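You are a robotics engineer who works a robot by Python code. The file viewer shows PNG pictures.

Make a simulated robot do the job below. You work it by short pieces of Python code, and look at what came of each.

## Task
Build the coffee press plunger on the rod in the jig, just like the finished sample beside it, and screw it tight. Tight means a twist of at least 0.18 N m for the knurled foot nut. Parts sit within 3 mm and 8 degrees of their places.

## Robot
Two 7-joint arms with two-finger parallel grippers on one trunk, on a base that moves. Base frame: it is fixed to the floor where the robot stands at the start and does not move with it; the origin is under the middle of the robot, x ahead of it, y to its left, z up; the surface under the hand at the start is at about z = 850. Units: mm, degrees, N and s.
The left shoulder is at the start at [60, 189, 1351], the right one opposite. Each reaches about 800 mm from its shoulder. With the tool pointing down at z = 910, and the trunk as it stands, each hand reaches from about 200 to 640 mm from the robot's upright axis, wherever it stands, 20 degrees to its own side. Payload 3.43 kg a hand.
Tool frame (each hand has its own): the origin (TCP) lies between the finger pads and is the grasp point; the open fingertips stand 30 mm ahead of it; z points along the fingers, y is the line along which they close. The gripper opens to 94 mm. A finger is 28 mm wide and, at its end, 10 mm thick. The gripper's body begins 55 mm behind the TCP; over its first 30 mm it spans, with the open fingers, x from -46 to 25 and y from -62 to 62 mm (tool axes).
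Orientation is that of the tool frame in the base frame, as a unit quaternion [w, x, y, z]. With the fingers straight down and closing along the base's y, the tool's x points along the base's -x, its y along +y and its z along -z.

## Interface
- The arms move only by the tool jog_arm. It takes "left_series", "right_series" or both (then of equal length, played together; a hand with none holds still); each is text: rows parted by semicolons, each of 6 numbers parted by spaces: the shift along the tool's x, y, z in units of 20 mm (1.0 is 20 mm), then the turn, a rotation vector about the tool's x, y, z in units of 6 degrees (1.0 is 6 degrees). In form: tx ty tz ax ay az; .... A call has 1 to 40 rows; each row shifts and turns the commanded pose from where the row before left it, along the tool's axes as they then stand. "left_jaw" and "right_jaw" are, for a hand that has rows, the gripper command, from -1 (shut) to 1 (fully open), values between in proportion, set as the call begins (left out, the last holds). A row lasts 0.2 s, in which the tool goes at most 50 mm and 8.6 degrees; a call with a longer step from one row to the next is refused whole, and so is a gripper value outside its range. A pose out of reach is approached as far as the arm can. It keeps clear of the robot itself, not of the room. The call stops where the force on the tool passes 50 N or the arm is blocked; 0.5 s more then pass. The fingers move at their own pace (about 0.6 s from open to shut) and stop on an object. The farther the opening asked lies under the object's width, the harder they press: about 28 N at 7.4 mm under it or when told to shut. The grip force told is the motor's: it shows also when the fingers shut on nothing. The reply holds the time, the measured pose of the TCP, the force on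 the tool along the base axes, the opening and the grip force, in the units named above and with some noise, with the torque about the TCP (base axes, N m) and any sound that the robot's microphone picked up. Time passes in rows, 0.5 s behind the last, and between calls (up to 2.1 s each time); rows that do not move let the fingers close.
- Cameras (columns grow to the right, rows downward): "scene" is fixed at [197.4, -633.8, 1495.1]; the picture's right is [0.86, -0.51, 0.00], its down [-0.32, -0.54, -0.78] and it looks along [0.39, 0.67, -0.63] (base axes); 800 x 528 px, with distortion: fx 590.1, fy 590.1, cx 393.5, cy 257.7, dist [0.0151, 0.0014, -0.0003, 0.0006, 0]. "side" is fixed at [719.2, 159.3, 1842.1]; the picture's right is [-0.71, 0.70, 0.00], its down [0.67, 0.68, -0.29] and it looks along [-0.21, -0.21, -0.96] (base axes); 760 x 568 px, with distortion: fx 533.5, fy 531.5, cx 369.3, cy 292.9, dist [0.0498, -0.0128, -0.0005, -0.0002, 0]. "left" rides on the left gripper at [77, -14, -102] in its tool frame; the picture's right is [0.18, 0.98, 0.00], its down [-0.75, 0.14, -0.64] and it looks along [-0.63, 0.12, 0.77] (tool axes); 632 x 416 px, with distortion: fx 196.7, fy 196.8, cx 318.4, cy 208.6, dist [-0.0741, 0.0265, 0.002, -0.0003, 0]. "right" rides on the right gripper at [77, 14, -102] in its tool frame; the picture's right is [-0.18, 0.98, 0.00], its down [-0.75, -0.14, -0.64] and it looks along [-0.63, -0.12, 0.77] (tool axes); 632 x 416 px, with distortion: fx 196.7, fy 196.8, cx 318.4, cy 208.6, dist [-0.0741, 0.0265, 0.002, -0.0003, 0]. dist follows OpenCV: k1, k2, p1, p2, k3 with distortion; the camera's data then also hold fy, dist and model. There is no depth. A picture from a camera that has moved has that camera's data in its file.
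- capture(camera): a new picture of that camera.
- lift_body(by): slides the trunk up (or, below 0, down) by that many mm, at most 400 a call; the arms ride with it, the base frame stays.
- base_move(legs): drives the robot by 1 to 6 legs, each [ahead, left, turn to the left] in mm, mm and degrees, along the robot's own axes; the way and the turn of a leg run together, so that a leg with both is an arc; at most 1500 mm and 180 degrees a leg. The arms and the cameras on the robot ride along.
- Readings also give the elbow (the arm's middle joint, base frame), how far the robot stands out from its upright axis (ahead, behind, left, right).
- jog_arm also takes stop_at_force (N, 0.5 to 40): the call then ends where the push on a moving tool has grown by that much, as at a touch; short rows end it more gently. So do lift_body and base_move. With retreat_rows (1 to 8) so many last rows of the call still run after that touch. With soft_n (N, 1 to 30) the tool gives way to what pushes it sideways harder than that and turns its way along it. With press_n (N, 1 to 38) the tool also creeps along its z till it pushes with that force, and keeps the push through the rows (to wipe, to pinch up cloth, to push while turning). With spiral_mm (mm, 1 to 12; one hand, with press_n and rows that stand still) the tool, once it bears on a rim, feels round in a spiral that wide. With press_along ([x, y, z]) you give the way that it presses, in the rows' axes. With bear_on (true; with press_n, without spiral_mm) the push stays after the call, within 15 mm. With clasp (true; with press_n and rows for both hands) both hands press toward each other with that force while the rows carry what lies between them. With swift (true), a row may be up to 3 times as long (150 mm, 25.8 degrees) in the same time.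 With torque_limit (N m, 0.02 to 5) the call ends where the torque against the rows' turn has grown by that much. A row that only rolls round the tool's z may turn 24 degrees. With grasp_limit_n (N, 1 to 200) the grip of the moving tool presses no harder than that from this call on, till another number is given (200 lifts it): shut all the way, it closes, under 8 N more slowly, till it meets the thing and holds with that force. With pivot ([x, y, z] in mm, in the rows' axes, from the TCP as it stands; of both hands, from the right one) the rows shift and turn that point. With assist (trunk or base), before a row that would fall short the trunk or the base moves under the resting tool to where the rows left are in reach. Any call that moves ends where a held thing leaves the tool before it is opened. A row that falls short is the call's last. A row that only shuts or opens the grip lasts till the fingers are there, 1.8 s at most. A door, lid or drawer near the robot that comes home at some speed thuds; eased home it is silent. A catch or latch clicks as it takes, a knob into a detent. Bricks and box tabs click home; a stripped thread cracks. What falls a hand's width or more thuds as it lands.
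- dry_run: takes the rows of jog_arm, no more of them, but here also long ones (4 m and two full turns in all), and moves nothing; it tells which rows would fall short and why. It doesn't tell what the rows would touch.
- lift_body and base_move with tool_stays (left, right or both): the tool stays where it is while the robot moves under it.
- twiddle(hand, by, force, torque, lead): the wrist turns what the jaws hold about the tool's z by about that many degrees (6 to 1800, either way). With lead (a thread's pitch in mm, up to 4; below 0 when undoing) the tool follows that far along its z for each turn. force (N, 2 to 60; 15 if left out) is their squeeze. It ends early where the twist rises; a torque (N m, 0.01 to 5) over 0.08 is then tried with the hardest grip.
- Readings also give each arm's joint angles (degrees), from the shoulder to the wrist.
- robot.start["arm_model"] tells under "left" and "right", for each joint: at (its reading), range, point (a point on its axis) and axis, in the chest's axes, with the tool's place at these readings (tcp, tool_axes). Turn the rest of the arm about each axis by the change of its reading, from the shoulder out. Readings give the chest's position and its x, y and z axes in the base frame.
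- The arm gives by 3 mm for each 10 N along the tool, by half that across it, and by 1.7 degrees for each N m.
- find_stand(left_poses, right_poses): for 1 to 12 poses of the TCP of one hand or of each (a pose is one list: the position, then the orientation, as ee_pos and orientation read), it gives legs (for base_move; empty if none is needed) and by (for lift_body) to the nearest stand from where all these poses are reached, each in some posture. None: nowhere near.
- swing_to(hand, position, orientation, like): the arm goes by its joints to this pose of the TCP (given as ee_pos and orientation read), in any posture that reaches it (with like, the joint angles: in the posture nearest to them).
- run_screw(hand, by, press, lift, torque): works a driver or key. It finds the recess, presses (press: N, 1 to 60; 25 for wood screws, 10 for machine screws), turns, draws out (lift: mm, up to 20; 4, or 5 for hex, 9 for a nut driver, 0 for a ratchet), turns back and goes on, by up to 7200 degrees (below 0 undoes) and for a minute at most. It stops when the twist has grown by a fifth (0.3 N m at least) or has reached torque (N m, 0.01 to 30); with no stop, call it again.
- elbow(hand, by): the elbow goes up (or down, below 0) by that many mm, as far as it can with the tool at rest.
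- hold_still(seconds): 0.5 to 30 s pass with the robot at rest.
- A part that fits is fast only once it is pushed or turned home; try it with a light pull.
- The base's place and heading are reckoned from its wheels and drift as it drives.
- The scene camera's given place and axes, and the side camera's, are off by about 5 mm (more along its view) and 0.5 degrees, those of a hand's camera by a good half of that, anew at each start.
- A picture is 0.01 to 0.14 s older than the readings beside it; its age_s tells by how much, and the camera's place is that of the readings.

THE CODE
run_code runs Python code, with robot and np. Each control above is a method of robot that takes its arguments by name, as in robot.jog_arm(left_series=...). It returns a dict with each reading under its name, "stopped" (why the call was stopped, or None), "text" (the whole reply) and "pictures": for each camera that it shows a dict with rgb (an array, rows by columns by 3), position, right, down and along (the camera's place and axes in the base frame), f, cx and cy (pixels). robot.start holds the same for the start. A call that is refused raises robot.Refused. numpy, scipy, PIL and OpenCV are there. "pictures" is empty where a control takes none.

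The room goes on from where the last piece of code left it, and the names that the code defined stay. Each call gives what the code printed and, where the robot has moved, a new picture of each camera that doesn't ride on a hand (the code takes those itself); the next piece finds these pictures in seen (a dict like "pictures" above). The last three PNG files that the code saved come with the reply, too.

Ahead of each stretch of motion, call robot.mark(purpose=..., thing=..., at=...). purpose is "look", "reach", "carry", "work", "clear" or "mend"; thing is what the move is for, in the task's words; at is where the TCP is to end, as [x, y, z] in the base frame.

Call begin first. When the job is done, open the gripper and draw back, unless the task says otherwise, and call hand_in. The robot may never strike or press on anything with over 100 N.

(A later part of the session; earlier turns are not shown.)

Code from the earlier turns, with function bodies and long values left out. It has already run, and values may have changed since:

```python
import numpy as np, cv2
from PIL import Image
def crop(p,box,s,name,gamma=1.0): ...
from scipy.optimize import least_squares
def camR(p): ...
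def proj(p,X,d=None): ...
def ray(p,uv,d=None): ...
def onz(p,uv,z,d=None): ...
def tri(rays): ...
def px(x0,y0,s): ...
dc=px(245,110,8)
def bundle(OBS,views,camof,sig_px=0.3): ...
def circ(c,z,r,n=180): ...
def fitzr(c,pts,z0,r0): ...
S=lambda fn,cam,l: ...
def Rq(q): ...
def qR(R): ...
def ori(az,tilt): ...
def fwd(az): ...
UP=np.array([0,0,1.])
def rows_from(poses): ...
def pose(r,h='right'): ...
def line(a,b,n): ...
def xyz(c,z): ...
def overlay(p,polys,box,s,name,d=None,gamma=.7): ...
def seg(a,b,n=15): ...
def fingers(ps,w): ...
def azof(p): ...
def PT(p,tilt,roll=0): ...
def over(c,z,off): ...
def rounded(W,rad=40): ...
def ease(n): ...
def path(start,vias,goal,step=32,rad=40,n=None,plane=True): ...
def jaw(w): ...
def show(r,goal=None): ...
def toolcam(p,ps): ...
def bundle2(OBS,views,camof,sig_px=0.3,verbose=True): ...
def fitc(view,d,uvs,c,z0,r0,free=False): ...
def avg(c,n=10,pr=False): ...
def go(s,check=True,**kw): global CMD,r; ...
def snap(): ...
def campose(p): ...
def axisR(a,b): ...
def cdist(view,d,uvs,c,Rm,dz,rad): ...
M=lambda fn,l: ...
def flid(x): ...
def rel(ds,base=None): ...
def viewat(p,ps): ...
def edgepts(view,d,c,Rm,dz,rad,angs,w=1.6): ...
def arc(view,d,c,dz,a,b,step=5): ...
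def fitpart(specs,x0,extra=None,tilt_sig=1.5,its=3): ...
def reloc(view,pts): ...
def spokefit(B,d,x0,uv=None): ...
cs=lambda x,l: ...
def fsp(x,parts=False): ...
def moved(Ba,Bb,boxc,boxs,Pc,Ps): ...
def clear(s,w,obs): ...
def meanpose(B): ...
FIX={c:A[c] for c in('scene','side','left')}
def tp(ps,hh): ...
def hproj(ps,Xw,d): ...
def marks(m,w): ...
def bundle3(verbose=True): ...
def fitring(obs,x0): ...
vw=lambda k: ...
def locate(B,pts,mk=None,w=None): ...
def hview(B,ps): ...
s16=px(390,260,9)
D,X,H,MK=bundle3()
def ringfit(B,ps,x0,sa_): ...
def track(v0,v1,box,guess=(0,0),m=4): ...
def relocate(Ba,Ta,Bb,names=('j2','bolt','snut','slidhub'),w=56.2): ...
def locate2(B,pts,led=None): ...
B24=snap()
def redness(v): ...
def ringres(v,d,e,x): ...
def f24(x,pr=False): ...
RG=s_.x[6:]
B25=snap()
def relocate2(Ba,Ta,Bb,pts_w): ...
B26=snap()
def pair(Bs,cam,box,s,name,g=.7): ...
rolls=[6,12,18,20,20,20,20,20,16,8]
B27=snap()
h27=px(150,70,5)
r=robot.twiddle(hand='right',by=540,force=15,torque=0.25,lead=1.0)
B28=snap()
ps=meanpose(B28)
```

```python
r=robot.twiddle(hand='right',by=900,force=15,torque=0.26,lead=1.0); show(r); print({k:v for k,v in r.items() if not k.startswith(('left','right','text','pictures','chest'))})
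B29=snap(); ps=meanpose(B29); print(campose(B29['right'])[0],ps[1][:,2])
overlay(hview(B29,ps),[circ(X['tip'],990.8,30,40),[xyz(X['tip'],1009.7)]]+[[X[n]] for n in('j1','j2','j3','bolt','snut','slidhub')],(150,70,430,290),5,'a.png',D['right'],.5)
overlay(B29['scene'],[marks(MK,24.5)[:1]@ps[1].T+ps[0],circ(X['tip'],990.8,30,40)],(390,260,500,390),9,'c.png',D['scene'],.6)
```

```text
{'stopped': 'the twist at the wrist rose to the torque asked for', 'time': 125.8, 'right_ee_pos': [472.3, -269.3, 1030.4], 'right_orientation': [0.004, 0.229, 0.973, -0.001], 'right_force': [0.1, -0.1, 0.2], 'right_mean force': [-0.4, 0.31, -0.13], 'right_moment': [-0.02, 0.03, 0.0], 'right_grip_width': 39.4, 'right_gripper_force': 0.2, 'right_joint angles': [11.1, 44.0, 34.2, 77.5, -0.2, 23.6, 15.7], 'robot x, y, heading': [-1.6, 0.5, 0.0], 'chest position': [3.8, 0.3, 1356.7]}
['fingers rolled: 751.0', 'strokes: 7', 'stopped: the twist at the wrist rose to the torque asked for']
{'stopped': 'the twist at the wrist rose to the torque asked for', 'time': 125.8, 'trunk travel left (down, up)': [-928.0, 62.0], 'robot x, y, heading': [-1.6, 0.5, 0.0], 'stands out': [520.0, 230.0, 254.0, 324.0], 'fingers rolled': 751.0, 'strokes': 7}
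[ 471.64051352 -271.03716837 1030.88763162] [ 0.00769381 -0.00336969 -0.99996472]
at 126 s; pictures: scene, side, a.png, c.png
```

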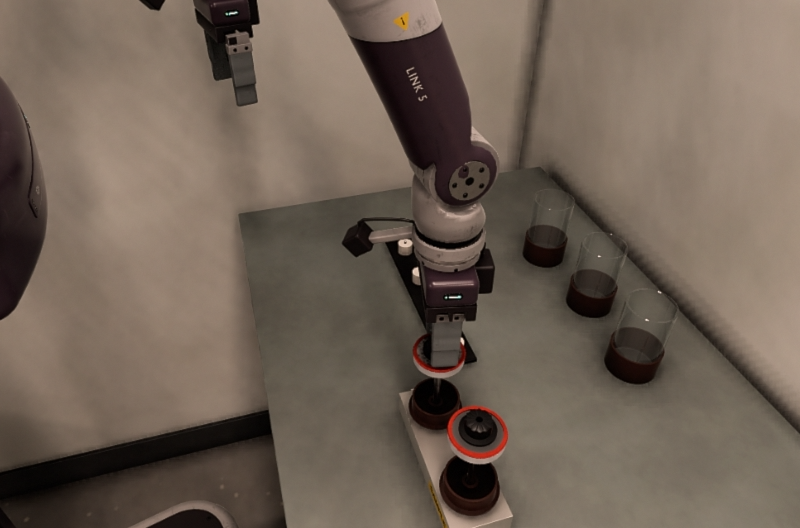

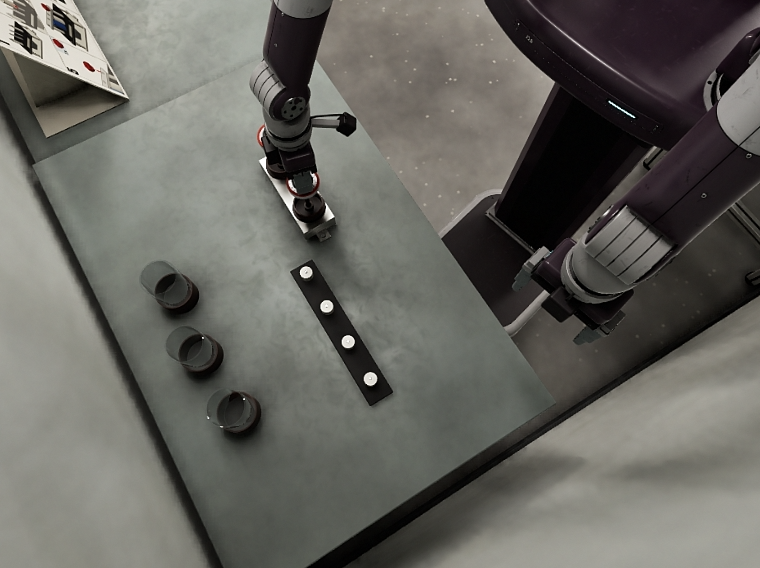

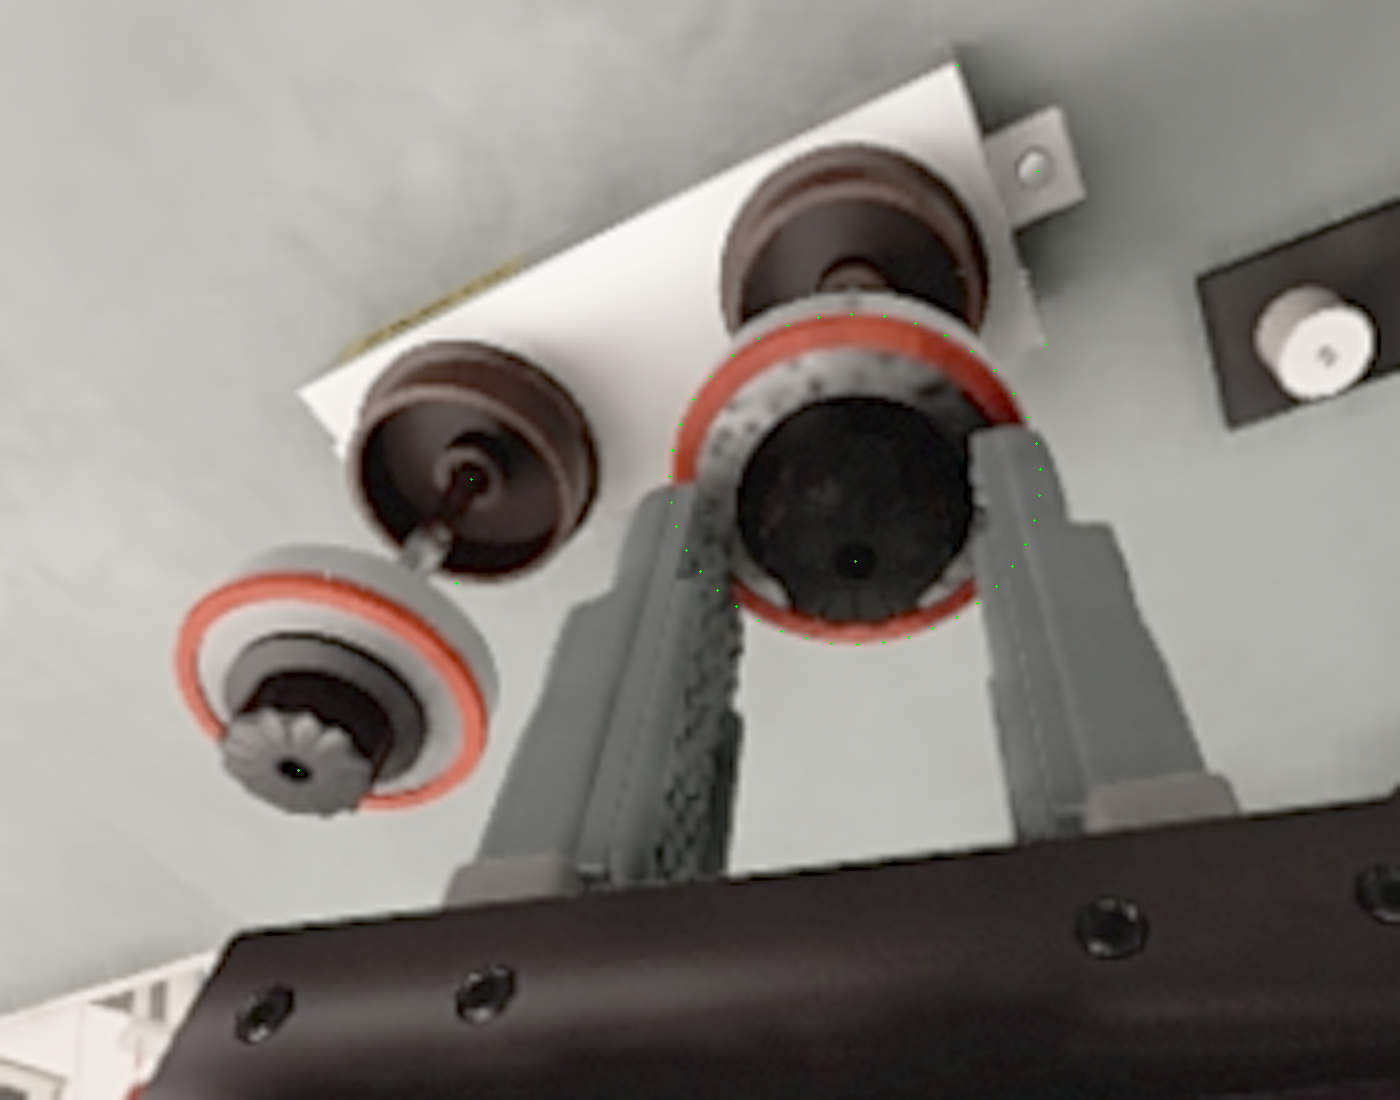

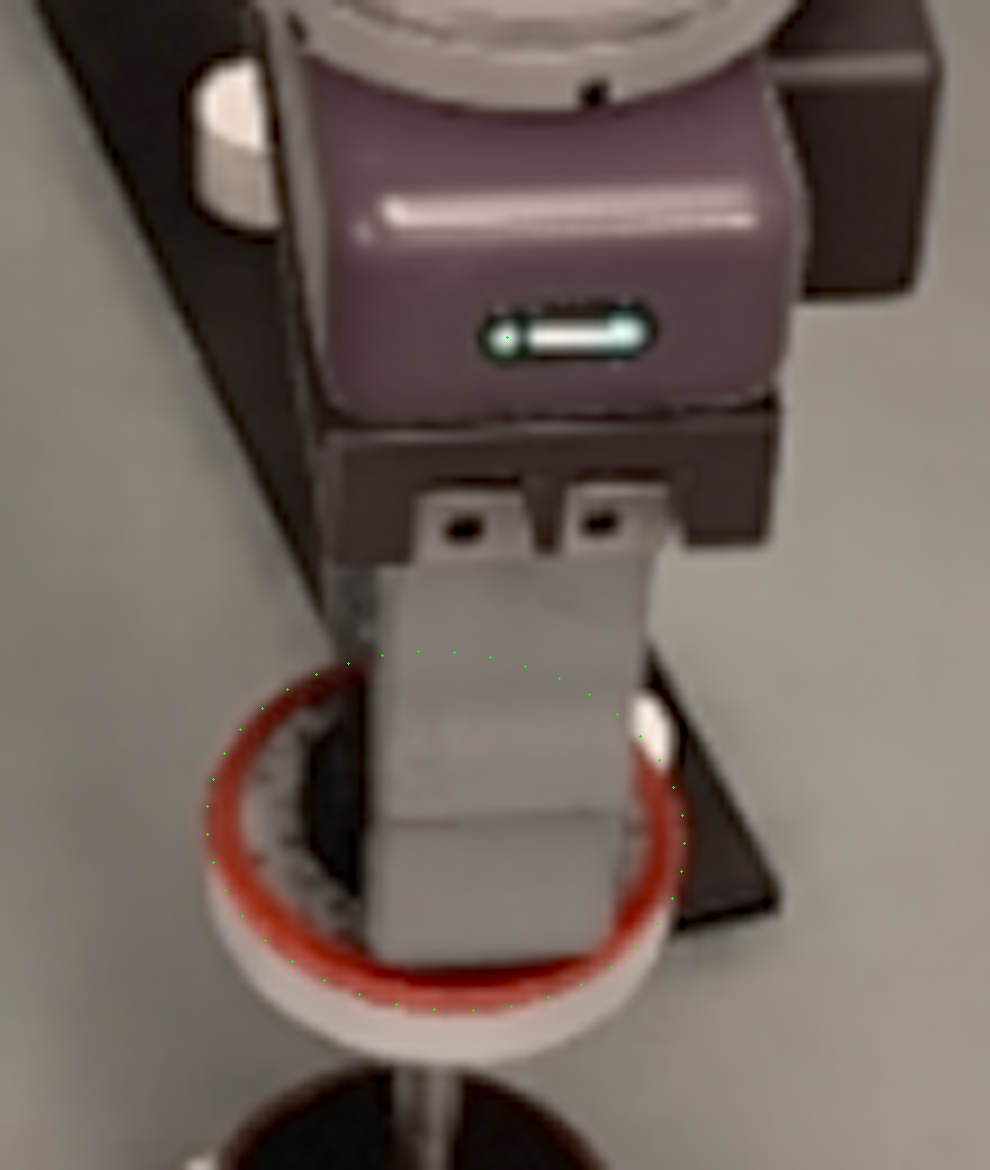

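```python
CMD=meanpose(B29)
g=PT([390,-252,1140],0)
robot.mark(purpose='clear',thing='knurled foot nut',at=g[0].tolist())
go(path(CMD,[CMD[0]+60*UP],g,step=32,rad=30),right_jaw=1)
B30=snap(); ps=meanpose(B30)
overlay(hview(B30,ps),[[X[n]] for n in('j1','j2','bolt','snut')],(200,130,380,250),8,'a.png',D['right'],.6)
crop(B30['scene'],(395,320,520,525),6,'b.png',.6)
crop(B30['side'],(245,110,345,250),8,'c.png',.7)
```

```text
{'stopped': None, 'time': 127.6, 'right_ee_pos': [388.0, -250.0, 1138.5], 'right_orientation': [0.006, 0.095, 0.995, 0.0], 'right_force': [-0.9, 0.6, -1.4], 'right_moment': [0.0, 0.02, -0.03], 'right_grip_width': 93.8, 'right_gripper_force': 0.0, 'right_joint angles': [10.6, 14.8, 37.9, 103.3, 0.2, 23.2, 0.2], 'robot x, y, heading': [-1.6, 0.5, 0.0], 'chest position': [1.5, -0.2, 1356.9]}
["right joints allow a turn about the tool's z of: [170.0, -170.0]"]
err [-2.   2.  -1.5] [-0.07 -0.68  0.05]
at 128 s; pictures: scene, side, a.png, b.png, c.png
```

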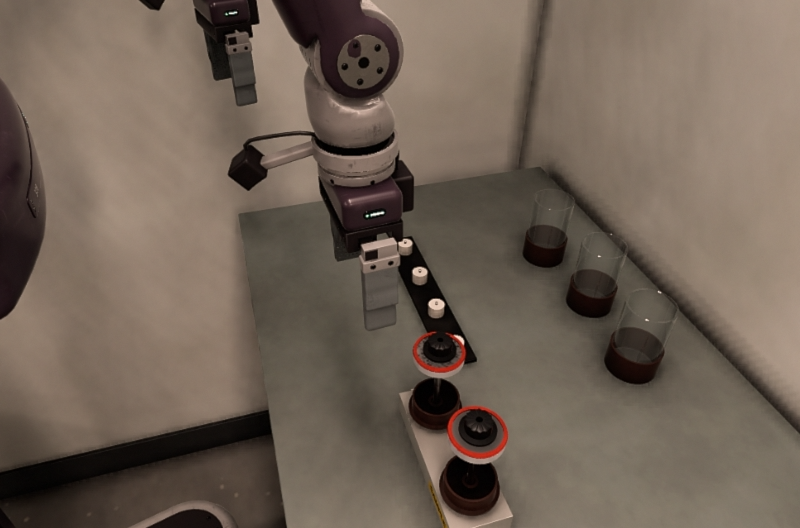

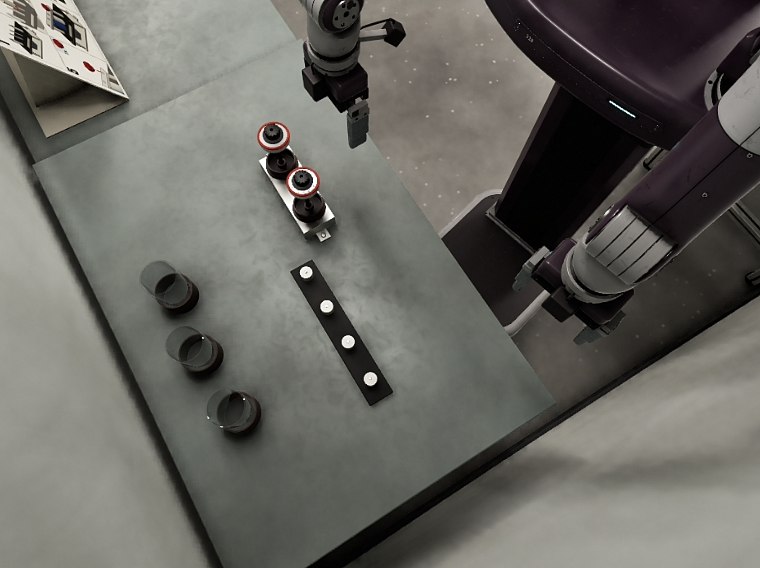

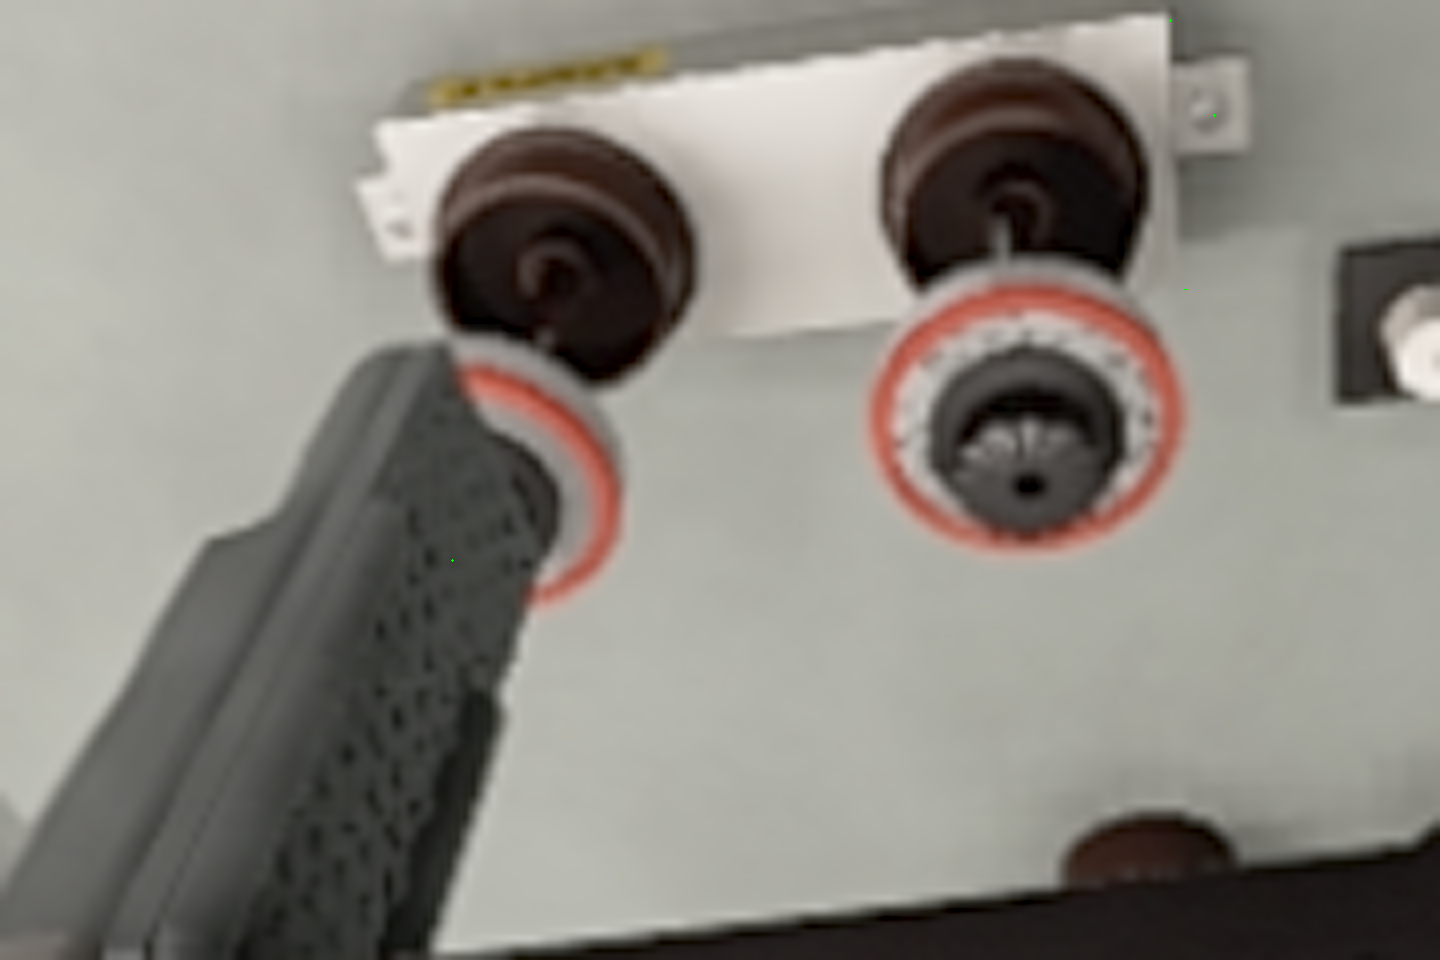

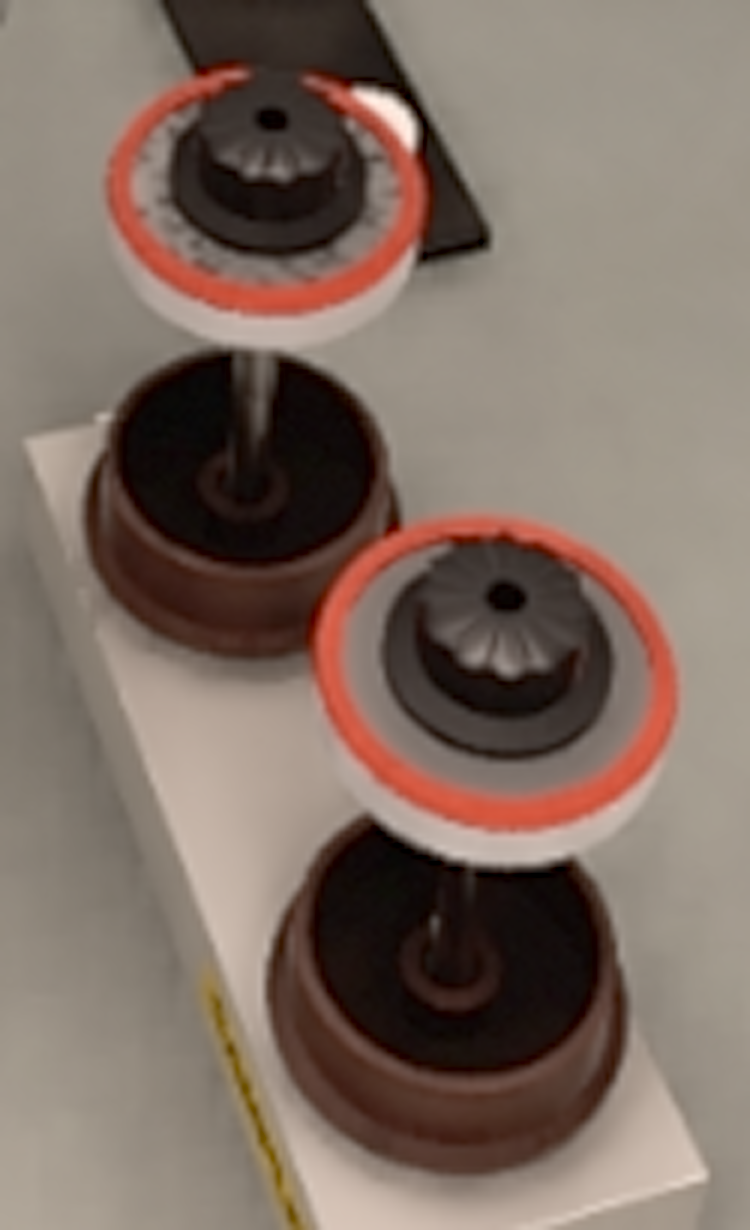

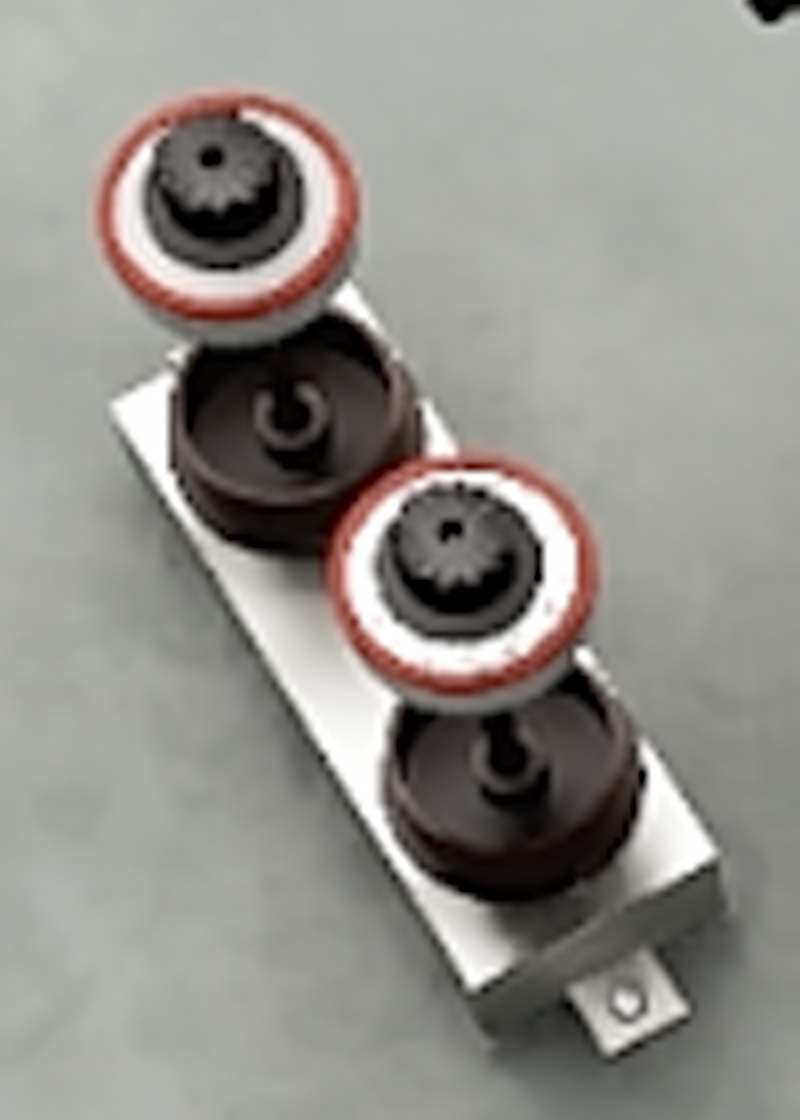

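```python
fb=px(395,320,6)
T2=lambda a,b:tri([ray(FIX['scene'],fb(*a),D['scene']),ray(FIX['side'],dc(*b),D['side'])]).round(1)
print('nut top  built',T2((270,118),(451,529)),'sample',T2((506,596),(210,157)))
print('lid hub  built',T2((243,484),(508,759)),'sample',T2((451,965),(290,415)))
print('rod at start',X['tip'].round(1),X['rodbase'].round(1))
def rf(a,b,x0):
    f=lambda x:np.r_[ringres(FIX['scene'],D['scene'],M(fb,a),x),ringres(FIX['side'],D['side'],M(dc,b),x)]
    return least_squares(f,np.r_[x0[:2],990,0,0]).x.round(1)
print('ring built',rf([(107,185),(428,205),(270,315),(215,68),(150,275),(385,283)],[(462,449),(325,572),(600,572),(462,693)],X['tip']))
print('ring sample',rf([(311,650),(680,695),(505,831),(485,514),(365,780),(635,792)],[(228,92),(96,208),(361,208),(228,321)],X['snut']))
```

```text
nut top  built [ 471.1 -268.5 1010. ] sample [ 445.7 -375.5 1009.9]
lid hub  built [ 471.3 -268.   901.2] sample [ 445.2 -375.9  900.9]
rod at start [ 471.2 -268.9  998. ] [ 471.2 -269.   884.8]
ring built [ 4.711e+02 -2.689e+02  9.914e+02  1.800e+00 -8.000e-01]
ring sample [ 4.453e+02 -3.757e+02  9.906e+02  3.000e-01 -2.000e+00]
at 128 s; pictures: none, as the robot has not moved
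```

Request:
hand_in()

```text
Handed in.
```

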